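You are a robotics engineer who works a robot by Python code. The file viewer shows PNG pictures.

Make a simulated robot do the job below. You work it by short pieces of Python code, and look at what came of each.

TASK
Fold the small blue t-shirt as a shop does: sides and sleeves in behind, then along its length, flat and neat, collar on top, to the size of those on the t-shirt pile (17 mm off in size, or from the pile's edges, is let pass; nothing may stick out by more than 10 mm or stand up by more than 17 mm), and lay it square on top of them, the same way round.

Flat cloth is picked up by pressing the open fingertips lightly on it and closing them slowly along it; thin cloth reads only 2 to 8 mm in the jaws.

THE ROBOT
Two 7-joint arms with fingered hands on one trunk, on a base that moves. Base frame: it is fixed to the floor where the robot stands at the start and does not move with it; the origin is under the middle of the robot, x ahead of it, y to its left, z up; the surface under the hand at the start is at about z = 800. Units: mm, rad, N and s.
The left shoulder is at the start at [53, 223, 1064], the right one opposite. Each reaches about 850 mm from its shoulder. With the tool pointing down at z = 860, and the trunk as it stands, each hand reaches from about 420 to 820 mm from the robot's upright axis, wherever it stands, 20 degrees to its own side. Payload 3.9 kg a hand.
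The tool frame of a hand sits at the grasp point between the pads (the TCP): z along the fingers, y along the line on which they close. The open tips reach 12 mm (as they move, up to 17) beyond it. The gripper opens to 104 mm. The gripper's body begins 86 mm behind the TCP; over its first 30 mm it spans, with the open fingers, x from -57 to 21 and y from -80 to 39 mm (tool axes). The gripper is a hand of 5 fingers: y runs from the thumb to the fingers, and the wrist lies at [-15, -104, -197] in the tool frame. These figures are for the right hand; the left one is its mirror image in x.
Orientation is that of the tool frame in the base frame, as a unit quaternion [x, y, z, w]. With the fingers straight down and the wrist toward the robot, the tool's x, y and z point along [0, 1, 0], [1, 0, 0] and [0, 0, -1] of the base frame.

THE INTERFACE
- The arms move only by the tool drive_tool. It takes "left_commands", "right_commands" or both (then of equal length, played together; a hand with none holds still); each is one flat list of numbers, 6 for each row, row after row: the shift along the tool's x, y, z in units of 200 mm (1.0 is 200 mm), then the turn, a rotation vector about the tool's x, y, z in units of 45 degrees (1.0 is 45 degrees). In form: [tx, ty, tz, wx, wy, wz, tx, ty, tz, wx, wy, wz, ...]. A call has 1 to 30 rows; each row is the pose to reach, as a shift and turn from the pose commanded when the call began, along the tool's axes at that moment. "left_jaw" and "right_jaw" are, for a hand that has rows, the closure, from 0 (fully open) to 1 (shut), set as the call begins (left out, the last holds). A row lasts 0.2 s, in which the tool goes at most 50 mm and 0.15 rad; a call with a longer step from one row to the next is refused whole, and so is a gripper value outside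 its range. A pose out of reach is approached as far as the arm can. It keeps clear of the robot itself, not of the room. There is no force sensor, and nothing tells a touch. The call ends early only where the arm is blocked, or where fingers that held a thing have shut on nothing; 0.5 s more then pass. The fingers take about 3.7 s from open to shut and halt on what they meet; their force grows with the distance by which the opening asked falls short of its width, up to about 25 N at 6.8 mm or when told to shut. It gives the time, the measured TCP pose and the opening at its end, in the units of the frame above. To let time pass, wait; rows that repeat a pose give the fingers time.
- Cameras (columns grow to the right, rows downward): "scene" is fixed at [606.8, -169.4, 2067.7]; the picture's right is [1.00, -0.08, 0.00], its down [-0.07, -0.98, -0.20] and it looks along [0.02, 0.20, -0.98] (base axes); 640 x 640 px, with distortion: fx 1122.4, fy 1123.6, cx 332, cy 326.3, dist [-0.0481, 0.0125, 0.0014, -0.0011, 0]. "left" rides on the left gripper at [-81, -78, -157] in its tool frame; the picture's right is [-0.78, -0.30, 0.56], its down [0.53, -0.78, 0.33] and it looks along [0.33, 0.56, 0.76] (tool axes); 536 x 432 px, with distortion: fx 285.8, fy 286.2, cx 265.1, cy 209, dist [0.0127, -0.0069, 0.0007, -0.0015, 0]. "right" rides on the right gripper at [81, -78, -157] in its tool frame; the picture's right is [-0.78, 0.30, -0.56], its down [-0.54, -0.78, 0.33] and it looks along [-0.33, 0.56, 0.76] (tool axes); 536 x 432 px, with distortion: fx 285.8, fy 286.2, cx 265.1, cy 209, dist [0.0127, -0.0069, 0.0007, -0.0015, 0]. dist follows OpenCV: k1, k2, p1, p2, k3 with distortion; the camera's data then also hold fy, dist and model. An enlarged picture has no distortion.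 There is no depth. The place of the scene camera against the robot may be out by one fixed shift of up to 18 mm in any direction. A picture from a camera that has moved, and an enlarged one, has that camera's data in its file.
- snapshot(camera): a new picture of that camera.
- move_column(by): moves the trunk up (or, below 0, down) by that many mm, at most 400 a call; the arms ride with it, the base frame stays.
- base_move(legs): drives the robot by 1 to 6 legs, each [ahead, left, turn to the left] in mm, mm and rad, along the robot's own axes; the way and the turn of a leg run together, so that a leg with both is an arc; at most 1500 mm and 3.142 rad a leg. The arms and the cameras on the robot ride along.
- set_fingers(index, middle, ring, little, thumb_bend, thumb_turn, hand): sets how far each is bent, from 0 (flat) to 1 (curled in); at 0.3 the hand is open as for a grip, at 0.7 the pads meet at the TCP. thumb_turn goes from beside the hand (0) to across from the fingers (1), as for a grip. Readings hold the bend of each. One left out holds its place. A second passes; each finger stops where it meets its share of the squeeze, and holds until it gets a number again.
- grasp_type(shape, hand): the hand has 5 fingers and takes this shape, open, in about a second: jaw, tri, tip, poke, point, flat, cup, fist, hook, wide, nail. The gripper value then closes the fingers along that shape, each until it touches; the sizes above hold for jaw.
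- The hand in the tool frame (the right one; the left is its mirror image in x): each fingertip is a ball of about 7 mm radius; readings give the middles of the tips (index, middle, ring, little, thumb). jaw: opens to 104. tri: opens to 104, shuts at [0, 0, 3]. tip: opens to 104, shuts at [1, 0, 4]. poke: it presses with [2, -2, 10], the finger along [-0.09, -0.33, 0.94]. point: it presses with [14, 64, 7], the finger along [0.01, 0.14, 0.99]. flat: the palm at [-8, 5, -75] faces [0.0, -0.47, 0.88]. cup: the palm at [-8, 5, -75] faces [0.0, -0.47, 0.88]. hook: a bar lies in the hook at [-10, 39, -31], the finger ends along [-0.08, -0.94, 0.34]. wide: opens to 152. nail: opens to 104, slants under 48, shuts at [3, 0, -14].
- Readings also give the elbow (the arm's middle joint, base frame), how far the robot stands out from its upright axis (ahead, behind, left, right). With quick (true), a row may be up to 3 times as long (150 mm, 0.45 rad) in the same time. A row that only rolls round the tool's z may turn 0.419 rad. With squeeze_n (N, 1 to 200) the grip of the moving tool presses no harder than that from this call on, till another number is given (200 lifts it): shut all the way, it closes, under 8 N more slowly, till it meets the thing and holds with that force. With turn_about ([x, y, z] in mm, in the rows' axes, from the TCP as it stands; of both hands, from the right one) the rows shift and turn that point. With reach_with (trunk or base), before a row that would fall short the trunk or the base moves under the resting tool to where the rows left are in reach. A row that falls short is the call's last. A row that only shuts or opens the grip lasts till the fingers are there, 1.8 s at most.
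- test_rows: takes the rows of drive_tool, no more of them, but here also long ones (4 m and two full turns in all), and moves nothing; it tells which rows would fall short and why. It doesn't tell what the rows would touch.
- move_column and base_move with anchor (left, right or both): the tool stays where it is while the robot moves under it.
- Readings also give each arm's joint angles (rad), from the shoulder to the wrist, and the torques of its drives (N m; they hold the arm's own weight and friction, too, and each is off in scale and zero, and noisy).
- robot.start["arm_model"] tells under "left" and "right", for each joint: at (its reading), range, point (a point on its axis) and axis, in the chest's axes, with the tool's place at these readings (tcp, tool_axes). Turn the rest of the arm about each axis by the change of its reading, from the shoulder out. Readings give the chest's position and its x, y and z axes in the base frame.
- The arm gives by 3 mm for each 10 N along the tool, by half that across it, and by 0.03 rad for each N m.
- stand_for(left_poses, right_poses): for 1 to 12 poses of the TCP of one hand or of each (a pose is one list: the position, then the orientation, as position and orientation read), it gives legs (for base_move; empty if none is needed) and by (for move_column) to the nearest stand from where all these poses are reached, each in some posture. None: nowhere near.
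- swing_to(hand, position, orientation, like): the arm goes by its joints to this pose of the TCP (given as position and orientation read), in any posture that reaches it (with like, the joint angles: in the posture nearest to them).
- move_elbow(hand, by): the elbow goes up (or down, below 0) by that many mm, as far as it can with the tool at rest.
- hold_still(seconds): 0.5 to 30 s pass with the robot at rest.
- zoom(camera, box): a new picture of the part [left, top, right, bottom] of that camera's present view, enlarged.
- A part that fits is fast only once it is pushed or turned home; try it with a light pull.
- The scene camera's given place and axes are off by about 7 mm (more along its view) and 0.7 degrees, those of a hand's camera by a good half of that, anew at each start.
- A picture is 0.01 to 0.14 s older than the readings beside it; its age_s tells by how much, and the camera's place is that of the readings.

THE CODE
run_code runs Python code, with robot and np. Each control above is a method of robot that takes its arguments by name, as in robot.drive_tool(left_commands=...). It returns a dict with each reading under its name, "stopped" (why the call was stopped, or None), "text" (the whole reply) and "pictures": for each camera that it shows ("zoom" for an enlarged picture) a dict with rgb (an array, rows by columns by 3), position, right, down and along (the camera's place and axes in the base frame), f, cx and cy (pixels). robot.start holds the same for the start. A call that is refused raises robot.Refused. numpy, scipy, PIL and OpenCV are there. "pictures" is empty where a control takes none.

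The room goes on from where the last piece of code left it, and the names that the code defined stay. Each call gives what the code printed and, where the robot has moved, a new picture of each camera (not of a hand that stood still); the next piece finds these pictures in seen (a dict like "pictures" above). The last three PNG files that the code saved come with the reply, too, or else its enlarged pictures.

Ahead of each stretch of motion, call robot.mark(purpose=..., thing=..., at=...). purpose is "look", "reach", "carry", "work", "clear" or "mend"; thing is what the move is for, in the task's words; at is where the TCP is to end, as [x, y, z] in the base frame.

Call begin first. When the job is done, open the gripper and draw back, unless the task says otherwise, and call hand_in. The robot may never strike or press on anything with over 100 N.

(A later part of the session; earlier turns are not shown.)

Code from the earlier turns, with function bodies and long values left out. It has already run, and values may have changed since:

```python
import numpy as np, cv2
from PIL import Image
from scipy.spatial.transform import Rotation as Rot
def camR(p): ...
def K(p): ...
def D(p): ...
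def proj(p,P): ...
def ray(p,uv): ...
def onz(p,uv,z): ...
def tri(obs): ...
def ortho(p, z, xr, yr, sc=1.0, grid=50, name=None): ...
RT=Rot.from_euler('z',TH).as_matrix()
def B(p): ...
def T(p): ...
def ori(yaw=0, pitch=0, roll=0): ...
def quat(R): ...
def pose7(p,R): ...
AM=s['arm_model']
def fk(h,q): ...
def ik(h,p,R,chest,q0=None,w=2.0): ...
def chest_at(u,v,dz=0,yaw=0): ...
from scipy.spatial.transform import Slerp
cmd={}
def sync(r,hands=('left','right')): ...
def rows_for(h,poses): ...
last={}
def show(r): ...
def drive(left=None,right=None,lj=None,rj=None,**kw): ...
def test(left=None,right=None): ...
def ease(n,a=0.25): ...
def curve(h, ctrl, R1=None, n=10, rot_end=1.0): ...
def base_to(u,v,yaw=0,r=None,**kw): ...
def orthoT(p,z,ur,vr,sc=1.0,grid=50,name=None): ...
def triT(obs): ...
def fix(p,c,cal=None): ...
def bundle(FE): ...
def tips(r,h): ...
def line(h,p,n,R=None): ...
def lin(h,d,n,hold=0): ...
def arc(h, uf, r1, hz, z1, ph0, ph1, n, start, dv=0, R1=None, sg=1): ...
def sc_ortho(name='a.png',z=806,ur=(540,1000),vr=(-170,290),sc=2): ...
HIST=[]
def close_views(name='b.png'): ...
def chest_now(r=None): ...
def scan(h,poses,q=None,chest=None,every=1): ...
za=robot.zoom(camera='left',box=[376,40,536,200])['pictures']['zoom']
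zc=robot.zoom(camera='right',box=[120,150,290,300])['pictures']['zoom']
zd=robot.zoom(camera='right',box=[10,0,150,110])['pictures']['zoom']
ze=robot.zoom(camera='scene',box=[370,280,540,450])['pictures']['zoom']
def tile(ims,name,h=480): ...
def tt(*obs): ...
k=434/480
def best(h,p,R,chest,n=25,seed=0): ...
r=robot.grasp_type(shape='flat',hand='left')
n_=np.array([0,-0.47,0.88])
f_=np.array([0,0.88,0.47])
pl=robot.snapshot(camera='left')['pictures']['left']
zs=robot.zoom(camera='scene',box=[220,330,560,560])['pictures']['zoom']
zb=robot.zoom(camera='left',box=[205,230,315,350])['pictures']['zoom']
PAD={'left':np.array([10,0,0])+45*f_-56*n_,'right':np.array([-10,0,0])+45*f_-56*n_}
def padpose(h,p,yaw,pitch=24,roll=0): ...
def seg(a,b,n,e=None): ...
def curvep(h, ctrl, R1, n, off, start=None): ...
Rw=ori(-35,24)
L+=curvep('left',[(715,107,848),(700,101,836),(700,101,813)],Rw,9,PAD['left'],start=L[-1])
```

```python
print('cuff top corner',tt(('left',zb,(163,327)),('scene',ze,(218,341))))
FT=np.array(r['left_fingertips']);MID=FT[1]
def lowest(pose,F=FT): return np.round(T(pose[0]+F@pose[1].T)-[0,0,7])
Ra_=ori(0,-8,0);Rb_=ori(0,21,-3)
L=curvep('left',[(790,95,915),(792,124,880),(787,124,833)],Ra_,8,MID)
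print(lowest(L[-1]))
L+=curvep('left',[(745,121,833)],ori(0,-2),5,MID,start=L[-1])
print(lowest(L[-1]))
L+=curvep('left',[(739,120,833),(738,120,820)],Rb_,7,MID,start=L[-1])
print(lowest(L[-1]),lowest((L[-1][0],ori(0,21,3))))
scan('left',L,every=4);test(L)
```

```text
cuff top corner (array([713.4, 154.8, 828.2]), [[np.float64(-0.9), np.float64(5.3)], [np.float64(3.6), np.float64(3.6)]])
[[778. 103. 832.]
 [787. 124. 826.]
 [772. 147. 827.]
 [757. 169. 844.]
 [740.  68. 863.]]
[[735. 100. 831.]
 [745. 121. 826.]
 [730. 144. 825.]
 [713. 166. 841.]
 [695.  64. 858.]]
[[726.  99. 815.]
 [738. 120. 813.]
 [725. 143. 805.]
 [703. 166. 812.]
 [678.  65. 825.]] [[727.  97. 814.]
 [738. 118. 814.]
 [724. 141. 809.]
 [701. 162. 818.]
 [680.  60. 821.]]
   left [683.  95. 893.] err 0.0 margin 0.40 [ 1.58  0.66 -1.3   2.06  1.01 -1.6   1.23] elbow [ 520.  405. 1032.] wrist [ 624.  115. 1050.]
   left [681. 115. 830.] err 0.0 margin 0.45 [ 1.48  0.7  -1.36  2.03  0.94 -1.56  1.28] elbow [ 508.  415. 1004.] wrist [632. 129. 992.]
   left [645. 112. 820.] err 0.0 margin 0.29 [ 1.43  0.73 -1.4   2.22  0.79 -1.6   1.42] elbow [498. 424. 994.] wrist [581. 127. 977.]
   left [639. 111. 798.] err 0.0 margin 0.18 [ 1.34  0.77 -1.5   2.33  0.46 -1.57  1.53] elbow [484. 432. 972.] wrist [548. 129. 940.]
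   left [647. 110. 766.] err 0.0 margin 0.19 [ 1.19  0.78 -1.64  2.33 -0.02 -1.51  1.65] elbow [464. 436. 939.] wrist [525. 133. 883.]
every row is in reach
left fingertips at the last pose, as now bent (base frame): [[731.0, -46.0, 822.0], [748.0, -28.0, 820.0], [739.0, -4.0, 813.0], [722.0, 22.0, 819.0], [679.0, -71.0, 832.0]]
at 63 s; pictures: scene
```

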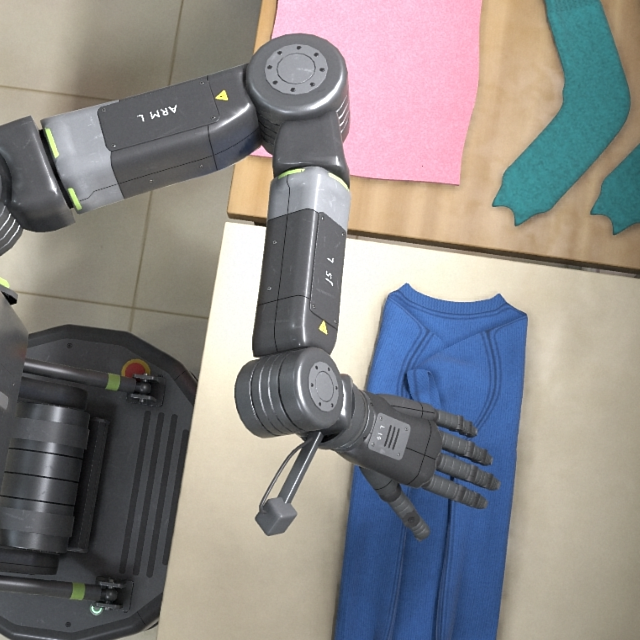

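```python
L=curvep('left',[(790,95,915),(790,126,880),(783,126,829)],ori(0,-6,-3),8,MID)
L+=curvep('left',[(728,121,829)],ori(0,2,-3),6,MID,start=L[-1])
print(lowest(L[7]),lowest(L[-1]))
robot.mark(purpose='work',thing='smooth the far cuff of the blue t-shirt',at=[float(a) for a in L[-1][0]])
r=drive(L)
print(r['left_fingertips'])
zb=robot.zoom(camera='left',box=[130,90,350,290])['pictures']['zoom']
```

```text
[[774. 105. 829.]
 [783. 126. 822.]
 [768. 149. 821.]
 [752. 172. 837.]
 [736.  71. 860.]] [[718. 100. 828.]
 [728. 121. 822.]
 [714. 144. 819.]
 [695. 167. 832.]
 [676.  66. 853.]]
t 67.4 stopped None
  left T [624.1 110.3 807.9] off cmd [ 0.  -0.2  0. ] rot off [0.3 0.2 0.1] w 96.0 q [1.356, 0.784, -1.431, 2.344, 0.63, -1.576, 1.515]
  right T [ 680.6 -204.   899.9] off cmd [ 0.6  1.  -0.1] rot off [-0.1 -0.2 -0. ] w 40.2 q [1.916, 1.089, -1.688, 2.115, -1.862, 1.045, -2.456]
[[-12.4, 96.7, -24.4], [10.2, 106.2, -19.8], [32.9, 97.2, -23.8], [55.2, 76.7, -36.5], [-39.7, 57.0, -47.0]]
at 67 s; pictures: scene, left, 114_zoom.png
```

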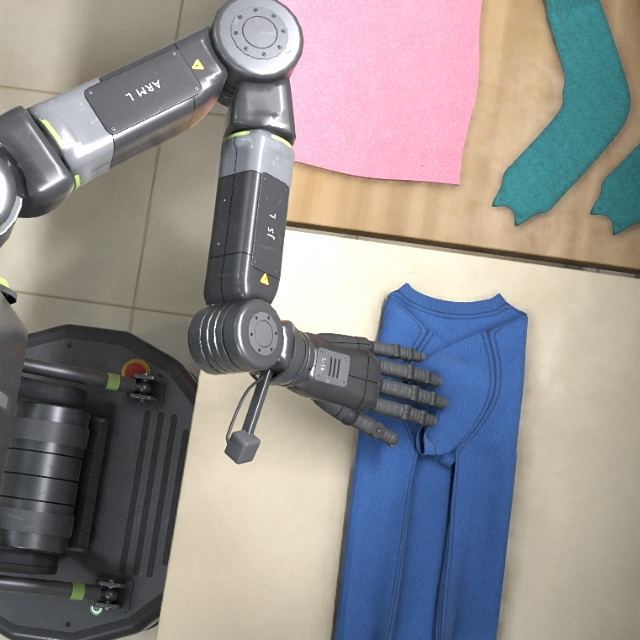

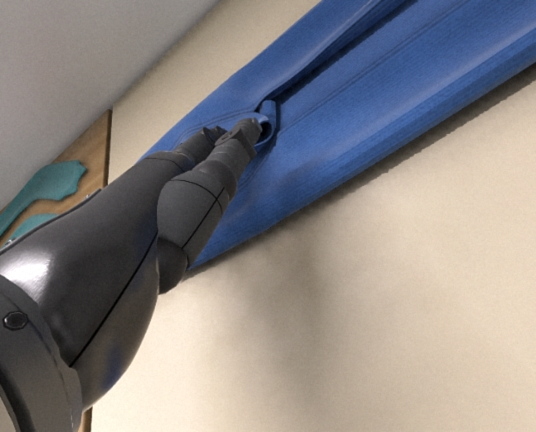

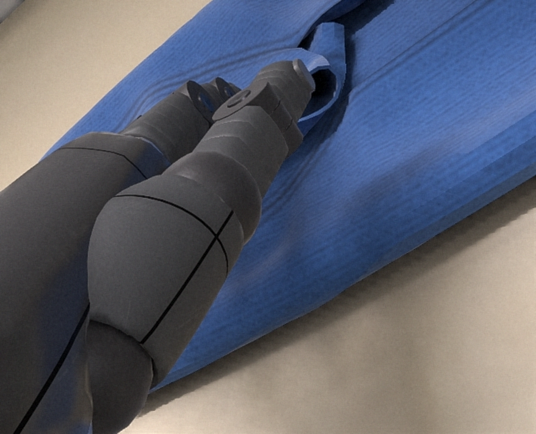

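```python
FT=np.array(r['left_fingertips']);MID=FT[1]
L=curvep('left',[(730,116,829),(731,113,813)],ori(0,24,0),7,MID)
print(lowest(L[-1],FT))
robot.mark(purpose='work',thing='smooth the far cuff of the blue t-shirt',at=[float(a) for a in L[-1][0]])
r=drive(L)
print(r['left_fingertips'])
zs=robot.zoom(camera='scene',box=[330,290,540,500])['pictures']['zoom']
```

```text
[[720.  90. 806.]
 [731. 113. 806.]
 [721. 136. 806.]
 [697. 158. 809.]
 [675.  63. 811.]]
t 69.3 stopped None
  left T [642.7 101.8 752.8] off cmd [ 0.6 -1.   1.1] rot off [-0.1  0.1 -0. ] w 96.0 q [1.168, 0.71, -1.703, 2.299, -0.136, -1.602, 1.669]
  right T [ 680.6 -204.1  900. ] off cmd [ 0.6  0.9 -0. ] rot off [-0.1 -0.2 -0. ] w 40.2 q [1.916, 1.089, -1.688, 2.115, -1.861, 1.045, -2.456]
[[-11.9, 95.6, -24.7], [11.0, 107.1, -20.4], [33.4, 98.2, -24.7], [55.2, 76.7, -36.5], [-39.7, 57.0, -47.0]]
at 70 s; pictures: scene, left, 117_zoom.png
```

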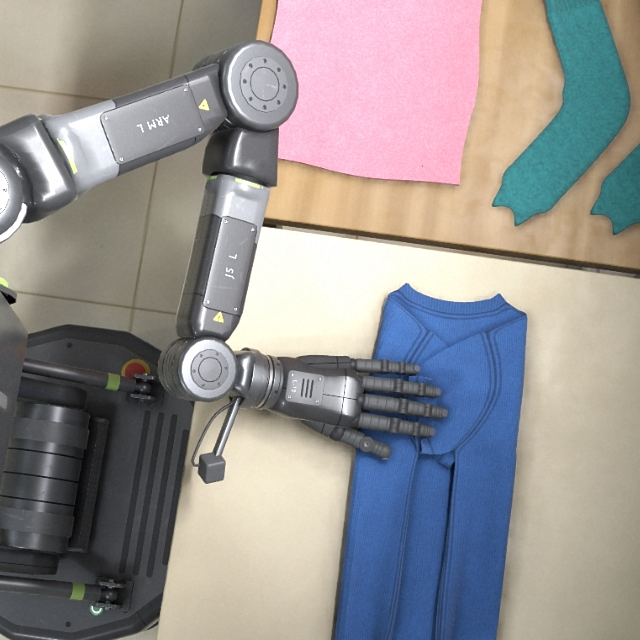

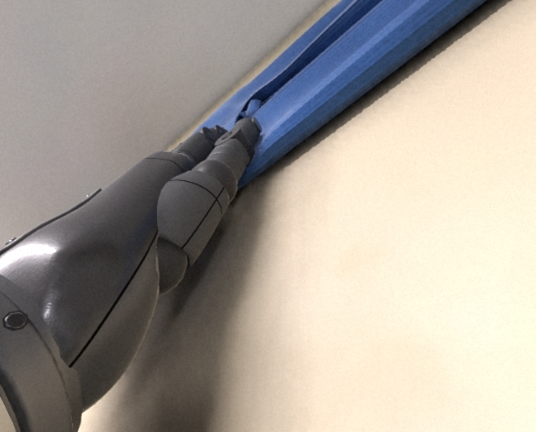

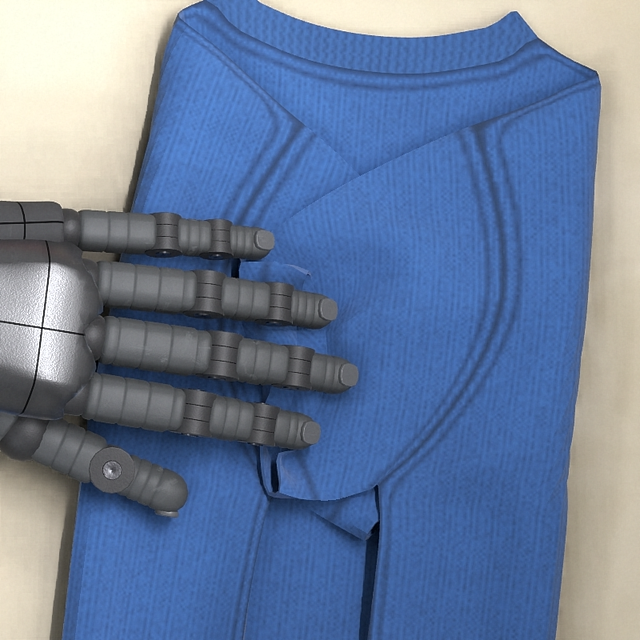

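```python
L=curvep('left',[(731,113,870),(745,80,930),(790,-20,950)],ori(-25,0,0),10,MID)
robot.mark(purpose='reach',thing='hem of the blue t-shirt',at=[float(a) for a in L[-1][0]])
r=drive(L)
zs=robot.zoom(camera='scene',box=[340,280,540,480])['pictures']['zoom']
zb=robot.zoom(camera='left',box=[200,200,400,400])['pictures']['zoom']
```

```text
t 72.4 stopped None
  left T [689.8  14.8 930.7] off cmd [ 0.3 -0.8  0.5] rot off [0.2 0.1 0.1] w 96.0 q [1.681, 0.511, -1.312, 1.958, 1.091, -1.449, 0.983]
  right T [ 680.6 -204.5  899.9] off cmd [ 0.6  0.5 -0.1] rot off [-0.1 -0.2 -0. ] w 40.2 q [1.916, 1.091, -1.688, 2.117, -1.862, 1.044, -2.454]
at 72 s; pictures: scene, left, 120_zoom.png, 121_zoom.png
```

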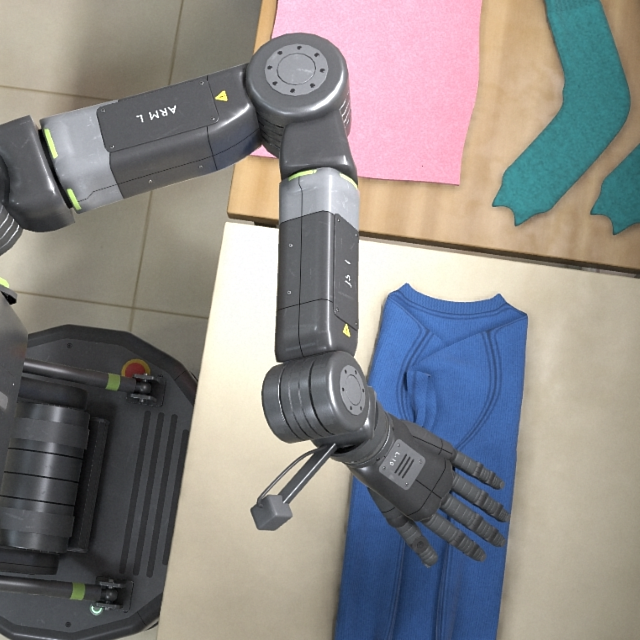

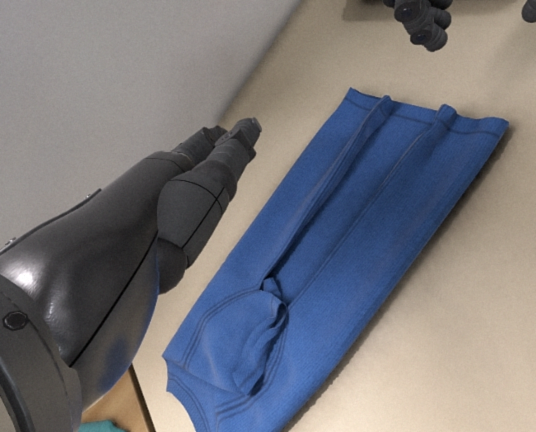

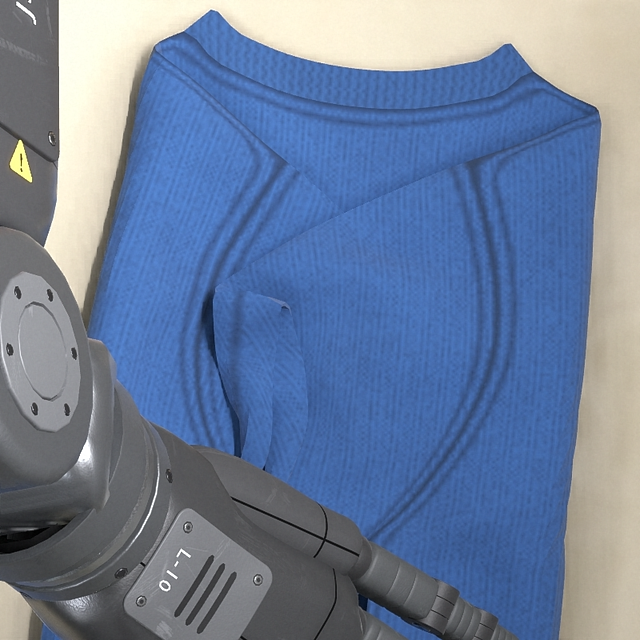

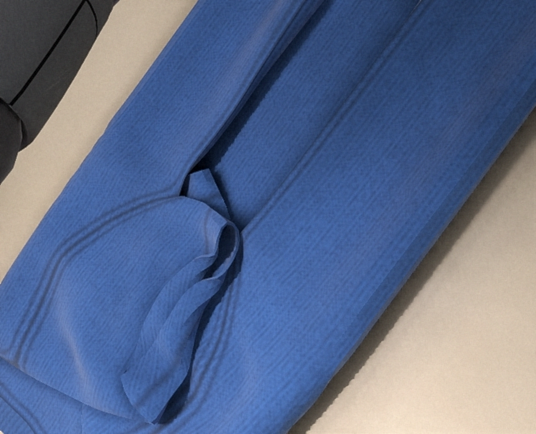

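```python
print('cuff top corner',tt(('left',zb,(122,375)),('scene',zs,(288,310))))
pl=robot.snapshot(camera='left')['pictures']['left']
zh=robot.zoom(camera='left',box=[335,65,525,215])['pictures']['zoom']
orthoT(fix(zh,'left'),808,(600,880),(-240,-40),3,grid=20,name='a.png')
ch=chest_now();qR=np.array(r['right_joint angles']);qL=np.array(r['left_joint angles'])
def fkT(h,q,ch=None):
    ch=ch or chest_now();p,R,pts,_=fk(h,q);return T(ch[0]+ch[1]@p),RT.T@ch[1]@R,T(pts@ch[1].T+ch[0])
for yw in (80,):
  for q,m,el in best('right',B((668,-180,900)),ori(yw),ch,n=10):
    print(np.round(q,2),m,el)
    if q[5]<0:
        qsw=q
        for t in np.linspace(0,1,9):
            p,Rm,pts=fkT('right',qR+(q-qR)*t);print('    ',np.round(p),'z',np.round(Rm[:,2],2),'cam',np.round(p+Rm@[81,-78,-157]))
print('left hem')
for yw in (-70,-80,-90): scan('left',curve('left',[(795,-167,900),(795,-167,812)],ori(yw),n=8),every=8)
```

```text
cuff top corner (array([715.3, 149.6, 826.2]), [[np.float64(-0.0), np.float64(-0.8)], [np.float64(-0.6), np.float64(-0.7)]])
[ 2.11  0.96 -1.99  1.81 -0.93  0.93  2.36] 0.5754058512501719 [ 438.99578786 -484.11981739 1135.38093   ]
[ 1.76  0.99 -1.52  1.81  1.99 -1.12 -0.66] 0.7043473748233131 [ 442.91588896 -490.62577794 1073.37059059]
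     [ 679. -204.  901.] z [ 0.01 -0.   -1.  ] cam [ 574. -163. 1058.]
     [ 640. -108.  943.] z [-0.28  0.57 -0.77] cam [ 597. -159. 1124.]
     [ 645.  -55. 1034.] z [-0.32  0.93 -0.2 ] cam [ 650. -194. 1168.]
     [ 700.  -61. 1118.] z [-0.02  0.92  0.39] cam [ 706. -250. 1160.]
     [ 779. -113. 1144.] z [0.49 0.6  0.63] cam [ 733. -296. 1105.]
     [ 838. -175. 1097.] z [0.91 0.17 0.38] cam [ 716. -311. 1035.]
     [ 839. -212. 1004.] z [ 0.97 -0.12 -0.2 ] cam [ 664. -294.  994.]
     [ 774. -209.  923.] z [ 0.61 -0.15 -0.77] cam [ 607. -263. 1004.]
     [ 668. -180.  900.] z [-0.  0. -1.] cam [ 575. -243. 1057.]
left hem
   left [ 795. -167.  812.] err 0.0 margin 0.27 [ 1.49 -0.13 -1.28  0.78  1.43 -1.03 -0.41] elbow [566. 157. 998.] wrist [785. -95. 965.]
   left [ 795. -167.  812.] err 0.0 margin 0.20 [ 1.51 -0.2  -1.22  0.62  1.54 -1.1  -0.72] elbow [ 562.  136. 1004.] wrist [797. -94. 965.]
   left [ 795. -167.  812.] err 0.0 margin 0.06 [ 1.56 -0.34 -1.14  0.29  1.62 -1.21 -1.08] elbow [ 551.   93. 1024.] wrist [810. -96. 965.]
at 72 s; pictures: a.png
```

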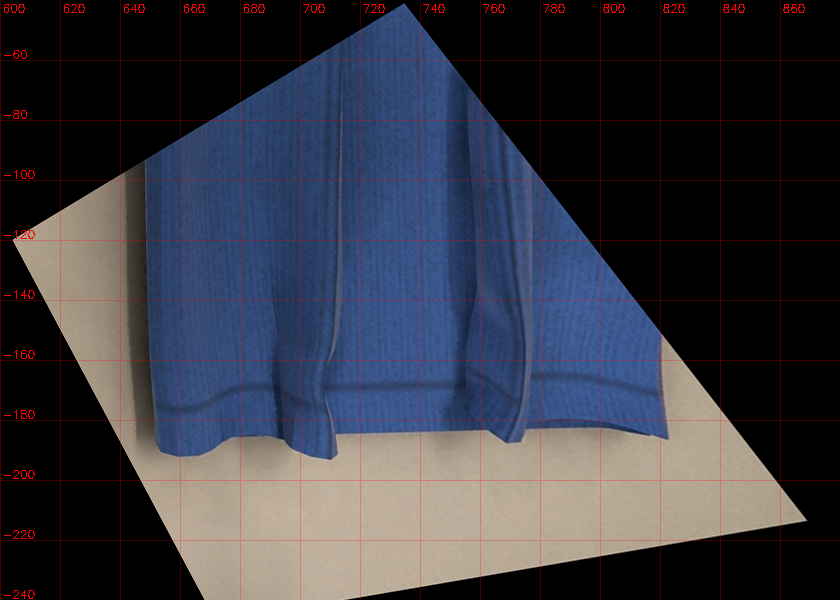

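```python
def spheres(h,q,ch=None,flat=False):
    p,Rm,pts=fkT(h,q,ch);sx=1 if h=='right' else -1
    loc=[((0,28,3),12),((0,-28,3),12),((-35*sx,28,-5),18),((-15*sx,35,-35),30),((0,-40,-45),22),((-18*sx,5,-80),42),((-15*sx,-40,-115),42),((81*sx,-78,-157),25),((35*sx,-78,-157),12)]
    if flat: loc+=[((-10*sx,95,-22),30),((-45*sx,70,-36),20),((40*sx,55,-47),14)]
    S=[(p+Rm@np.array(a,float),b) for a,b in loc]
    S+=[(pts[6],48),(pts[5],55)]+[(pts[3]+(pts[5]-pts[3])*t,45) for t in (0,.2,.4,.6,.8)]
    return np.array([a for a,b in S]),np.array([b for a,b in S])
def gap(A,Bb): return (np.linalg.norm(A[0][:,None]-Bb[0][None],axis=2)-A[1][:,None]-Bb[1][None]).min()
SLs=spheres('left',qL,flat=True)
for pe in ((668,-200,900),(640,-260,930),(620,-300,940),(600,-340,950)):
    q,e,m,pts=ik('right',B(pe),ori(80),ch,qsw)
    g=[gap(SLs,spheres('right',qR+(q-qR)*t)) for t in np.linspace(0,1,21)]
    zmin=min((spheres('right',qR+(q-qR)*t)[0][:,2]-spheres('right',qR+(q-qR)*t)[1]).min() for t in np.linspace(0,1,21))
    print(pe,np.round(q,2),'gap',np.round(min(g)),np.argmin(g),'zmin',round(zmin))
for ps in ((640,-270,930),(620,-300,940)):
    q0,e,m,pts=ik('right',B(ps),ori(25),ch,qR)
    for pe in ((668,-200,900),(650,-240,920)):
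        q,e,m,pts=ik('right',B(pe),ori(80),ch,qsw)
        g=[gap(SLs,spheres('right',q0+(q-q0)*t)) for t in np.linspace(0,1,21)];print(ps,pe,np.round(min(g)))
```

```text
(668, -200, 900) [ 1.75  1.04 -1.51  1.79  2.01 -1.14 -0.71] gap 23.0 5 zmin 883
(640, -260, 930) [ 1.8   1.2  -1.47  1.83  2.1  -1.27 -0.8 ] gap 34.0 4 zmin 886
(620, -300, 940) [ 1.81  1.31 -1.45  1.83  2.14 -1.34 -0.88] gap 40.0 4 zmin 886
(600, -340, 950) [ 1.83  1.41 -1.44  1.82  2.18 -1.43 -0.95] gap 44.0 4 zmin 886
(640, -270, 930) (668, -200, 900) 57.0
(640, -270, 930) (650, -240, 920) 64.0
(620, -300, 940) (668, -200, 900) 79.0
(620, -300, 940) (650, -240, 920) 88.0
at 72 s; pictures: none, as the robot has not moved
```

```python
pe=B((645,-250,925));q,e,m,pts=ik('right',pe,ori(80),ch,qsw)
robot.mark(purpose='reach',thing='hem of the blue t-shirt',at=[float(a) for a in pe])
r=robot.swing_to(hand='right',position=[float(a) for a in pe],orientation=[float(a) for a in quat(ori(80))],like=[float(a) for a in q])
sync(r,('right',));show(r)
r=robot.grasp_type(shape='jaw',hand='left');show(r)
```

```text
t 78.3 stopped None
  left T [689.7  15.  930. ] off cmd [ 0.3 -0.6 -0.2] rot off [0.2 0.1 0.1] w 96.0 q [1.696, 0.517, -1.33, 1.96, 1.098, -1.436, 0.99]
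  right T [ 645.  -250.4  924.7] off cmd [0. 0. 0.] rot off [0. 0. 0.] w 40.2 q [1.749, 1.178, -1.417, 1.831, 2.07, -1.26, -0.77]
t 79.2 stopped None
  left T [689.7  15.  929.9] off cmd [ 0.3 -0.6 -0.3] rot off [0.2 0.1 0.2] w 97.9 q [1.696, 0.517, -1.33, 1.96, 1.098, -1.436, 0.99]
  right T [ 645.3 -250.1  924.7] off cmd [0.2 0.4 0. ] rot off [0. 0. 0.] w 40.2 q [1.749, 1.176, -1.417, 1.831, 2.07, -1.26, -0.77]
at 79 s; pictures: scene, right
```

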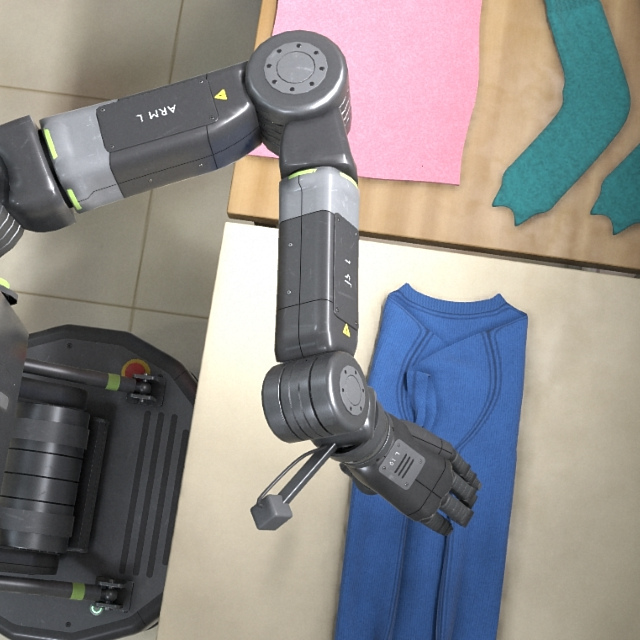

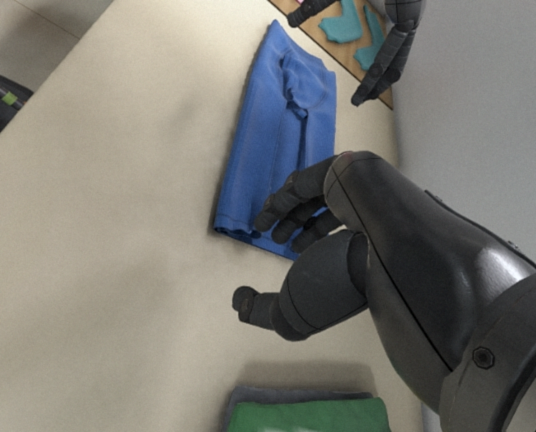

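```python
L=curve('left',[(770,-110,935),(793,-164,915),(793,-164,870),(793,-164,832)],ori(-80,-2.3),n=13)
Rr=curve('right',[(655,-215,920),(670,-168,900),(670,-168,870),(670,-168,832)],ori(84,4),n=13)
def pairgap(L,Rr,ch=None,q=None):
    ch=ch or chest_now();a,b=q or (np.array(last['r']['left_joint angles']),np.array(last['r']['right_joint angles']));g=[];mm=[]
    for (p,R),(p2,R2) in zip(L,Rr):
        a,e1,m1,_=ik('left',p,R,ch,a);b,e2,m2,_=ik('right',p2,R2,ch,b)
        g.append(gap(spheres('left',a,ch),spheres('right',b,ch)));mm.append((max(e1,e2),m1,m2))
    mm=np.array(mm);print('gap',np.round(g).astype(int),'err %.1f margins %.2f %.2f'%(mm[:,0].max(),mm[:,1].min(),mm[:,2].min()),np.round(a,2),np.round(b,2));return a,b
pairgap(L,Rr);test(L,Rr)
robot.mark(purpose='reach',thing='hem of the blue t-shirt',at=[float(a) for a in L[-1][0]])
r=drive(L,Rr,lj=0.62,rj=0.62)
pr=robot.snapshot(camera='right')['pictures']['right'];pl=robot.snapshot(camera='left')['pictures']['left']
a=orthoT(fix(pr,'right'),803,(620,850),(-240,-100),3,grid=20);b=orthoT(fix(pl,'left'),803,(620,850),(-240,-100),3,grid=20)
Image.fromarray(np.vstack([a,b])).save('a.png')
print(np.round(T(tips(r,'left'))),np.round(T(tips(r,'right'))))
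```

```text
gap [171 151 123  96  74  61  46  39  38  39  39  36  36] err 0.0 margins 0.20 0.69 [ 1.55 -0.2  -1.23  0.62  1.54 -1.16 -0.67] [ 1.56  0.98 -1.49  1.77  1.98 -1.01 -0.83]
every row is in reach
left fingertips at the last pose, as now bent (base frame): [[737.0, -376.0, 827.0], [754.0, -377.0, 826.0], [771.0, -378.0, 830.0], [786.0, -377.0, 849.0], [746.0, -258.0, 833.0]]
right fingertips at the last pose, as now bent (base frame): [[626.0, -269.0, 830.0], [642.0, -274.0, 830.0], [658.0, -280.0, 834.0], [672.0, -283.0, 846.0], [615.0, -324.0, 827.0]]
t 83.5 stopped None
  left T [ 793.5 -164.2  832.1] off cmd [ 0.5 -0.2  0.1] rot off [ 0.2 -0.  -0.3] w 39.4 q [1.618, -0.176, -1.426, 0.649, 1.733, -1.087, -0.658]
  right T [ 669.8 -168.1  831.3] off cmd [-0.2 -0.1 -0.7] rot off [ 0.1 -0.2 -0.1] w 40.2 q [1.543, 0.979, -1.463, 1.785, 1.958, -1.014, -0.82]
[[ 792. -192.  827.]
 [ 809. -189.  827.]
 [ 825. -186.  831.]
 [ 840. -186.  843.]
 [ 789. -136.  831.]] [[ 666. -140.  829.]
 [ 684. -143.  829.]
 [ 701. -144.  833.]
 [ 715. -144.  846.]
 [ 667. -196.  827.]]
at 84 s; pictures: scene, right, left, a.png
```

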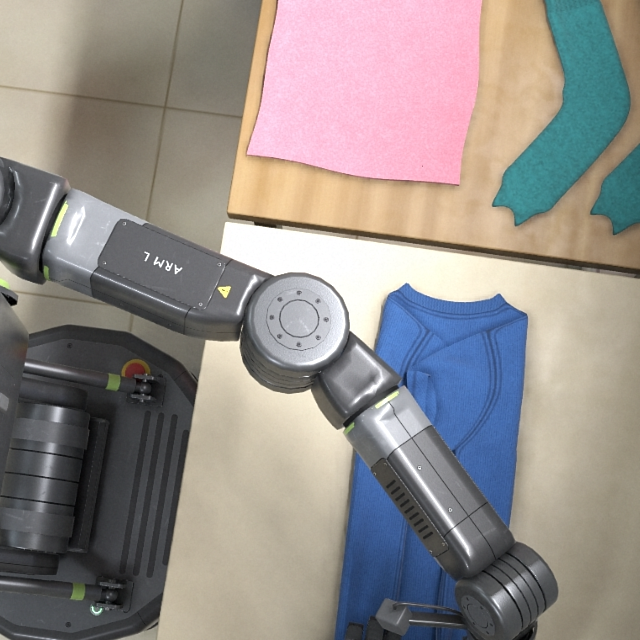

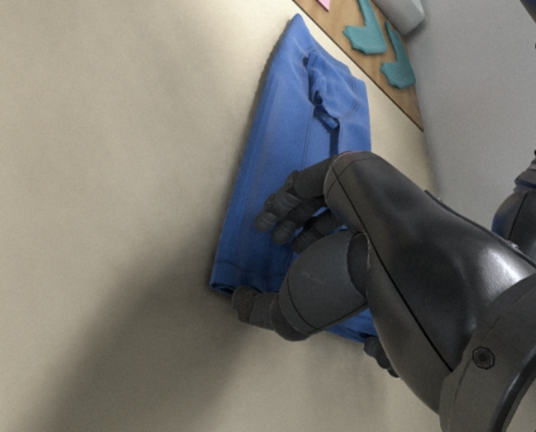

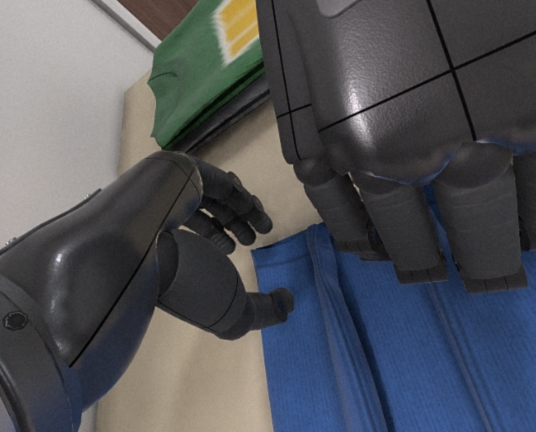

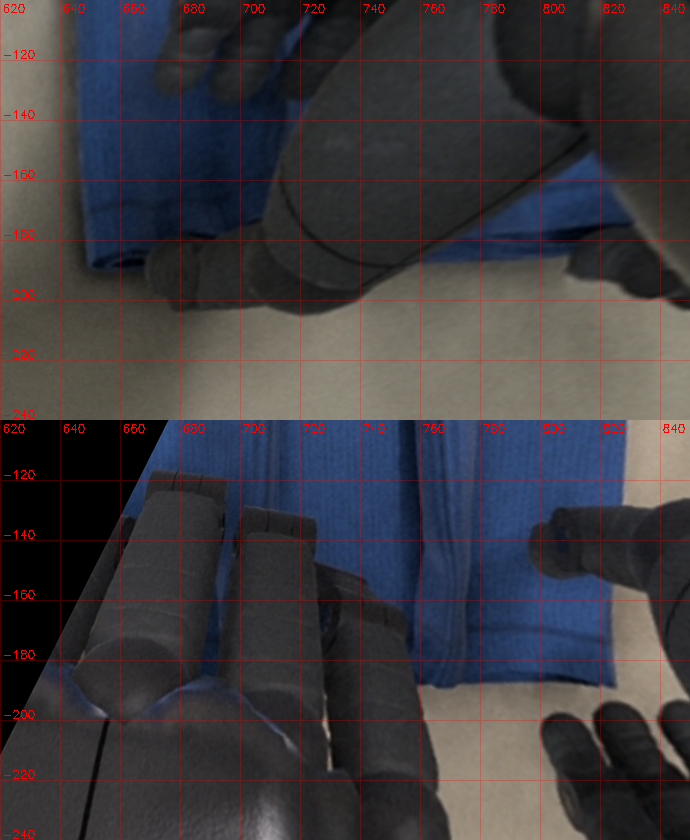

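```python
HIST.append({'left':pl,'right':pr})
L=curve('left',[(793,-169,828),(793,-169,812)],None,n=5);Rr=curve('right',[(670,-172,828),(670,-172,812)],None,n=5)
robot.mark(purpose='reach',thing='hem of the blue t-shirt',at=[float(a) for a in L[-1][0]])
r=drive(L,Rr)
ok=all(0.7<r[h+'_position'][2]-cmd[h][0][2]<4.5 for h in cmd)
print('contact',ok)
if ok:
    r=drive(lin('left',(-3,16,0),6,3),lin('right',(2,23,0),6,3),lj=1,rj=1,squeeze_n=14)
    print(r['left_fingertips'],r['right_fingertips'])
close_views();
```

```text
t 85.0 stopped None
  left T [ 792.8 -169.6  813.3] off cmd [-0.2 -0.6  1.3] rot off [ 0.2 -0.  -0.3] w 39.6 q [1.585, -0.206, -1.424, 0.6, 1.719, -1.068, -0.688]
  right T [ 670.6 -171.6  813.3] off cmd [0.6 0.4 1.3] rot off [ 0.2 -0.3 -0.1] w 40.2 q [1.503, 0.979, -1.466, 1.77, 1.946, -0.991, -0.855]
contact True
t 87.4 stopped None
  left T [ 789.9 -153.4  814.2] off cmd [-0.1 -0.4  2.2] rot off [ 0.2  0.1 -0.3] w 0.0 q [1.58, -0.129, -1.428, 0.719, 1.702, -1.063, -0.641]
  right T [ 672.4 -148.5  814.5] off cmd [0.4 0.5 2.5] rot off [-0.  -0.4 -0.3] w 0.0 q [1.506, 0.929, -1.468, 1.773, 1.911, -0.972, -0.796]
[[-3.6, 3.2, 3.6], [11.0, 4.2, 4.8], [27.9, -0.2, 0.8], [42.4, 1.0, -12.0], [1.9, -11.9, 4.4]] [[8.2, 3.2, 3.8], [-11.7, 4.1, 3.1], [-27.8, 1.4, 0.9], [-42.0, 2.3, -12.2], [-0.2, -13.2, 3.7]]
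at 88 s; pictures: scene, right, left, b.png
```

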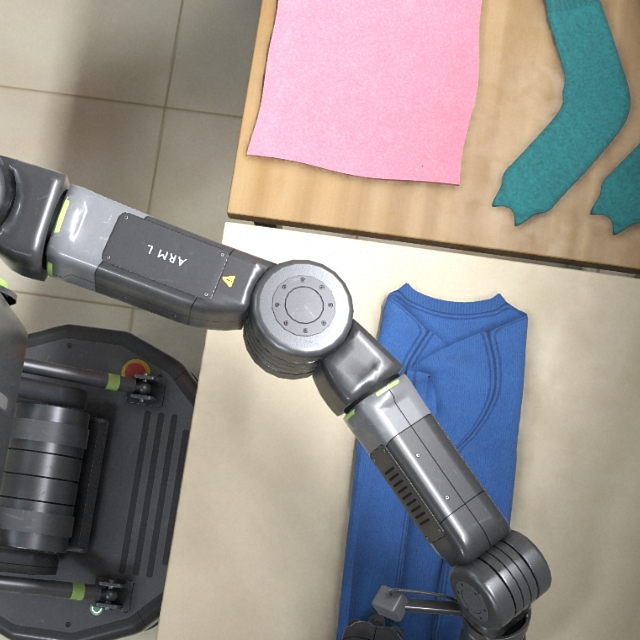

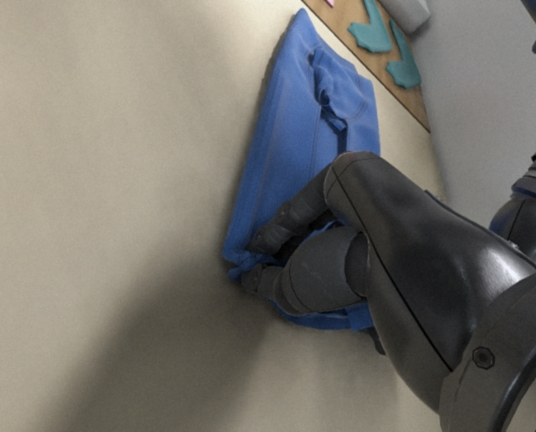

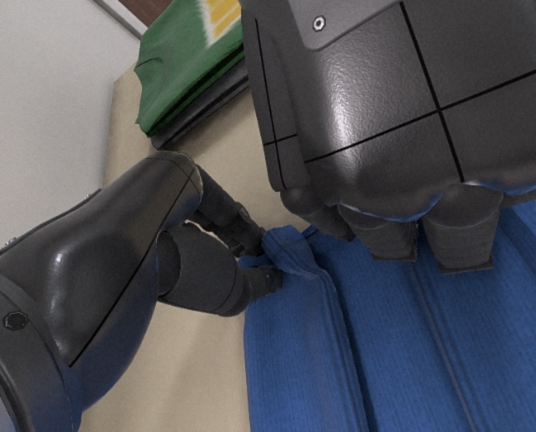

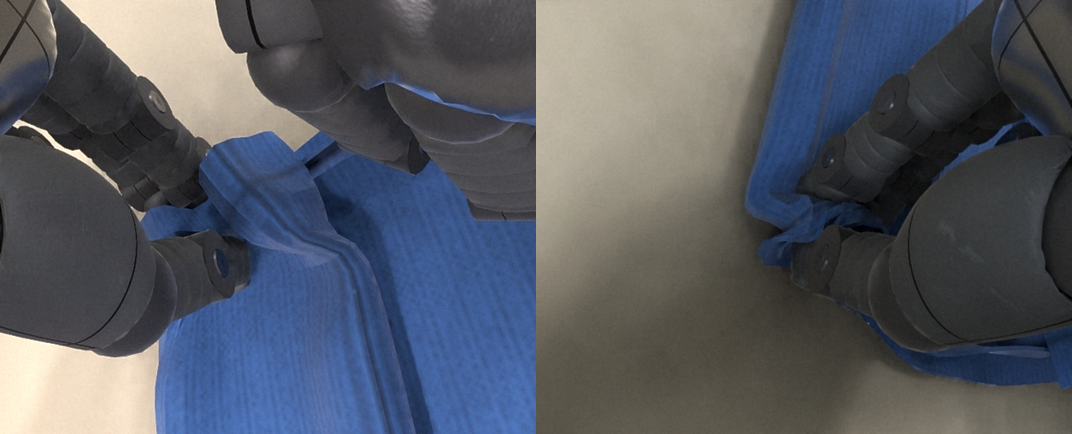

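```python
L=curve('left',[(790,-150,870),(790,-110,935),(790,-42,958)],ori(-80,3),n=12)
Rr=curve('right',[(672,-146,870),(672,-106,935),(671,-39,958)],ori(84,-3),n=12)
pairgap(L,Rr);test(L,Rr)
robot.mark(purpose='work',thing='fold the blue t-shirt along its length',at=[float(a) for a in L[-1][0]])
r=drive(L,Rr)
```

```text
gap [30 30 30 30 29 29 29 29 28 28 28 28] err 0.0 margins 0.27 0.73 [ 1.74  0.24 -1.29  1.08  1.82 -1.23 -0.58] [ 1.85  0.59 -1.45  1.69  1.91 -1.19 -0.37]
every row is in reach
left fingertips at the last pose, as now bent (base frame): [[763.0, -202.0, 954.0], [777.0, -202.0, 953.0], [794.0, -198.0, 957.0], [808.0, -199.0, 970.0], [768.0, -186.0, 954.0]]
right fingertips at the last pose, as now bent (base frame): [[646.0, -166.0, 953.0], [662.0, -170.0, 952.0], [677.0, -178.0, 956.0], [691.0, -180.0, 969.0], [647.0, -182.0, 954.0]]
t 91.2 stopped None
  left T [789.8 -42.1 958.9] off cmd [-0.2 -0.1  0.9] rot off [ 0.1 -0.1  0.2] w 0.0 q [1.763, 0.25, -1.34, 1.096, 1.866, -1.21, -0.579]
  right T [671.1 -38.2 957.8] off cmd [ 0.1  0.8 -0.2] rot off [ 0.1 -0.4 -0.1] w 0.0 q [1.857, 0.59, -1.452, 1.707, 1.904, -1.187, -0.36]
at 91 s; pictures: scene, right, left
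```

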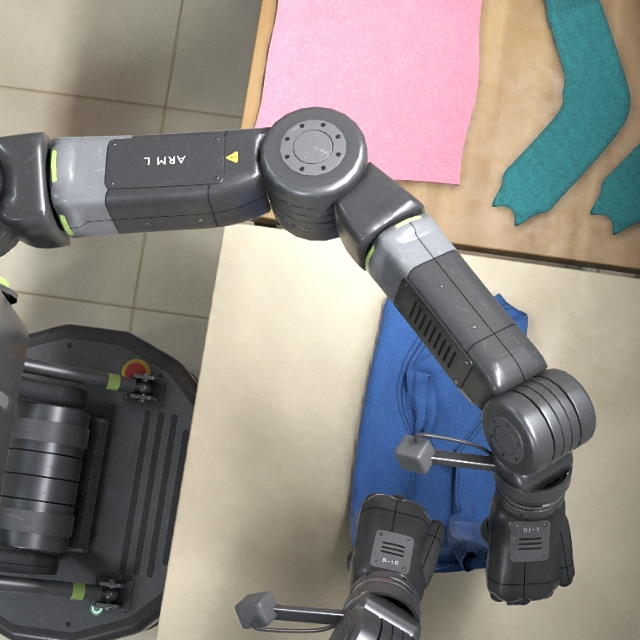

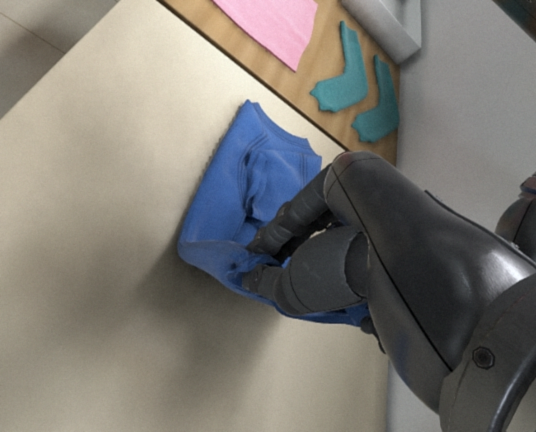

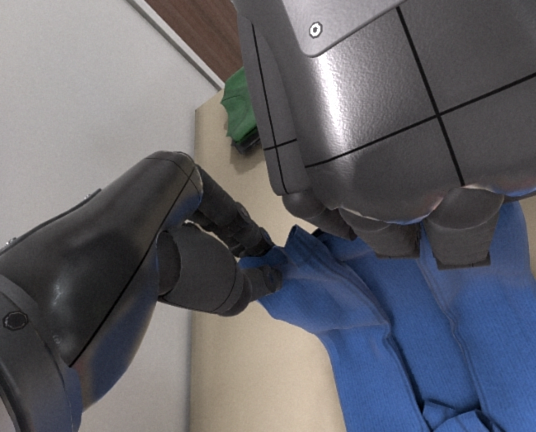

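```python
robot.mark(purpose='work',thing='fold the blue t-shirt along its length',at=[float(a) for a in B((790,83,958))])
r=base_to(199,122)
sc_ortho();
```

```text
t 93.3 stopped None
  left T [790.4  86.3 958.8] off cmd [0. 0. 0.] rot off [0. 0. 0.] w 0.0 q [1.759, 0.253, -1.337, 1.098, 1.866, -1.206, -0.579]
  right T [671.4  89.6 957.5] off cmd [0. 0. 0.] rot off [0. 0. 0.] w 0.0 q [1.855, 0.59, -1.452, 1.709, 1.904, -1.185, -0.36]
base T [197.6 120.3   0. ] -0.23104324115571218 [660.0, 420.0, 360.0, 460.0]
at 93 s; pictures: scene, right, left, a.png
```

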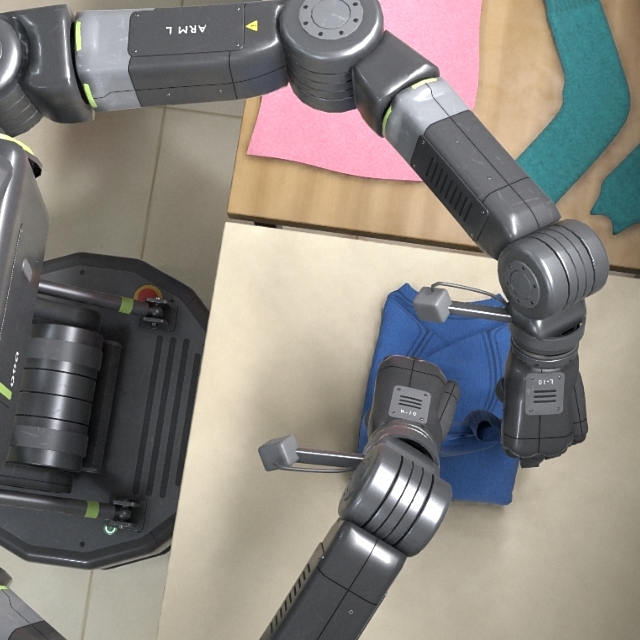

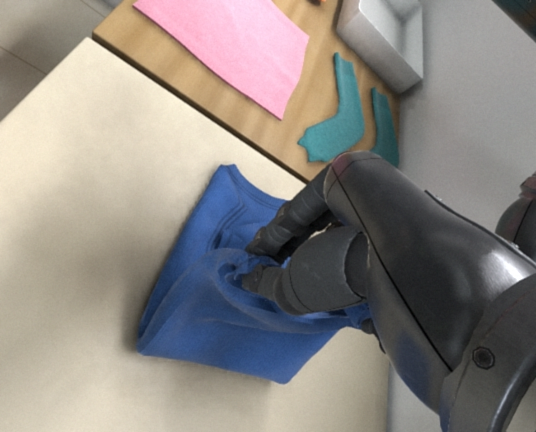

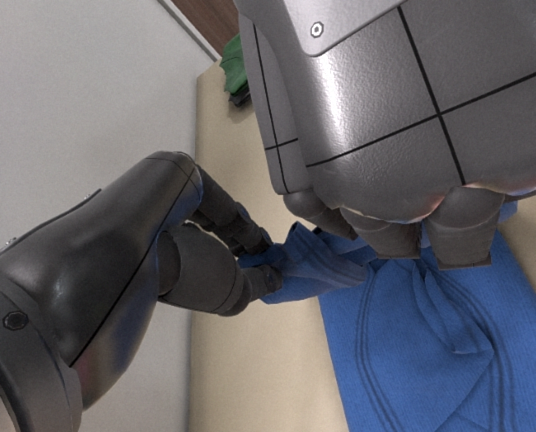

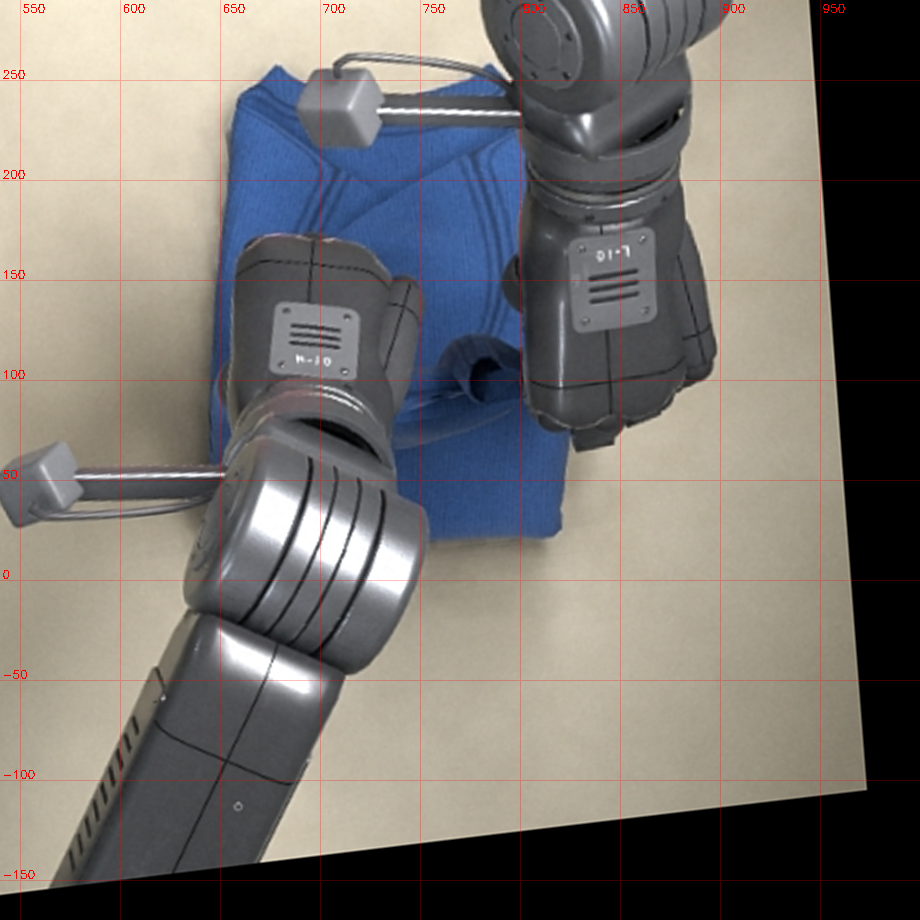

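```python
L=curve('left',[(791,140,945),(792,185,900),(792,198,848)],ori(-85,38),n=13)
Rr=curve('right',[(670,142,945),(669,187,900),(668,200,848)],ori(86,-42),n=13)
pairgap(L,Rr);test(L,Rr)
```

```text
gap [28 28 28 27 27 27 27 27 27 27 28 28 28] err 0.0 margins 0.59 0.22 [ 1.19  0.55 -0.95  1.12  2.27 -1.12 -1.36] [ 1.85 -0.18 -1.78  1.08  1.77 -1.51 -0.27]
every row is in reach
left fingertips at the last pose, as now bent (base frame): [[812.0, 31.0, 847.0], [826.0, 29.0, 846.0], [843.0, 32.0, 847.0], [858.0, 38.0, 858.0], [818.0, 43.0, 837.0]]
right fingertips at the last pose, as now bent (base frame): [[689.0, 64.0, 843.0], [704.0, 59.0, 842.0], [721.0, 55.0, 847.0], [737.0, 61.0, 856.0], [693.0, 51.0, 853.0]]
at 93 s; pictures: scene
```

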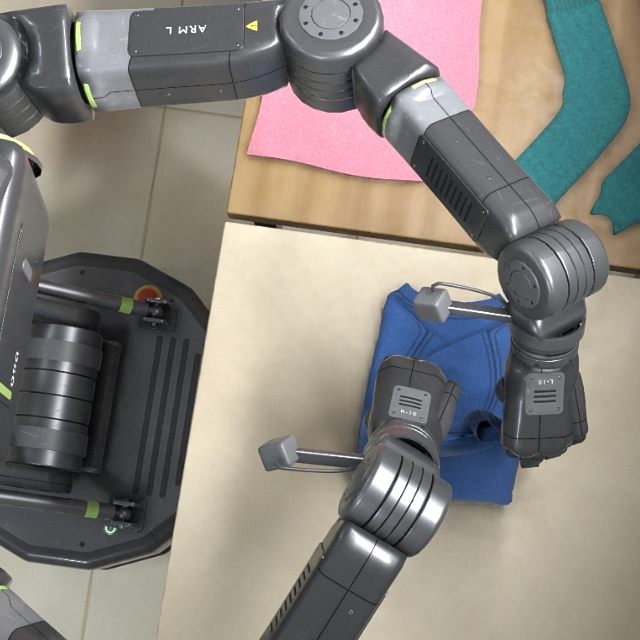

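```python
robot.mark(purpose='work',thing='fold the blue t-shirt along its length',at=[float(a) for a in L[-1][0]])
r=drive(L,Rr)
sc_ortho(z=815,ur=(580,900),vr=(-20,300),sc=3);
```

```text
t 97.3 stopped None
  left T [792.  196.7 847.4] off cmd [ 0.  -1.3 -0.6] rot off [-0.2 -0.2 -0.1] w 0.0 q [1.185, 0.557, -0.951, 1.124, 2.278, -1.114, -1.358]
  right T [668.  198.4 848.1] off cmd [-0.  -1.6  0.1] rot off [-0.  -0.3 -0. ] w 0.0 q [1.768, -0.155, -1.642, 1.103, 1.623, -1.602, -0.25]
at 97 s; pictures: scene, right, left, a.png
```

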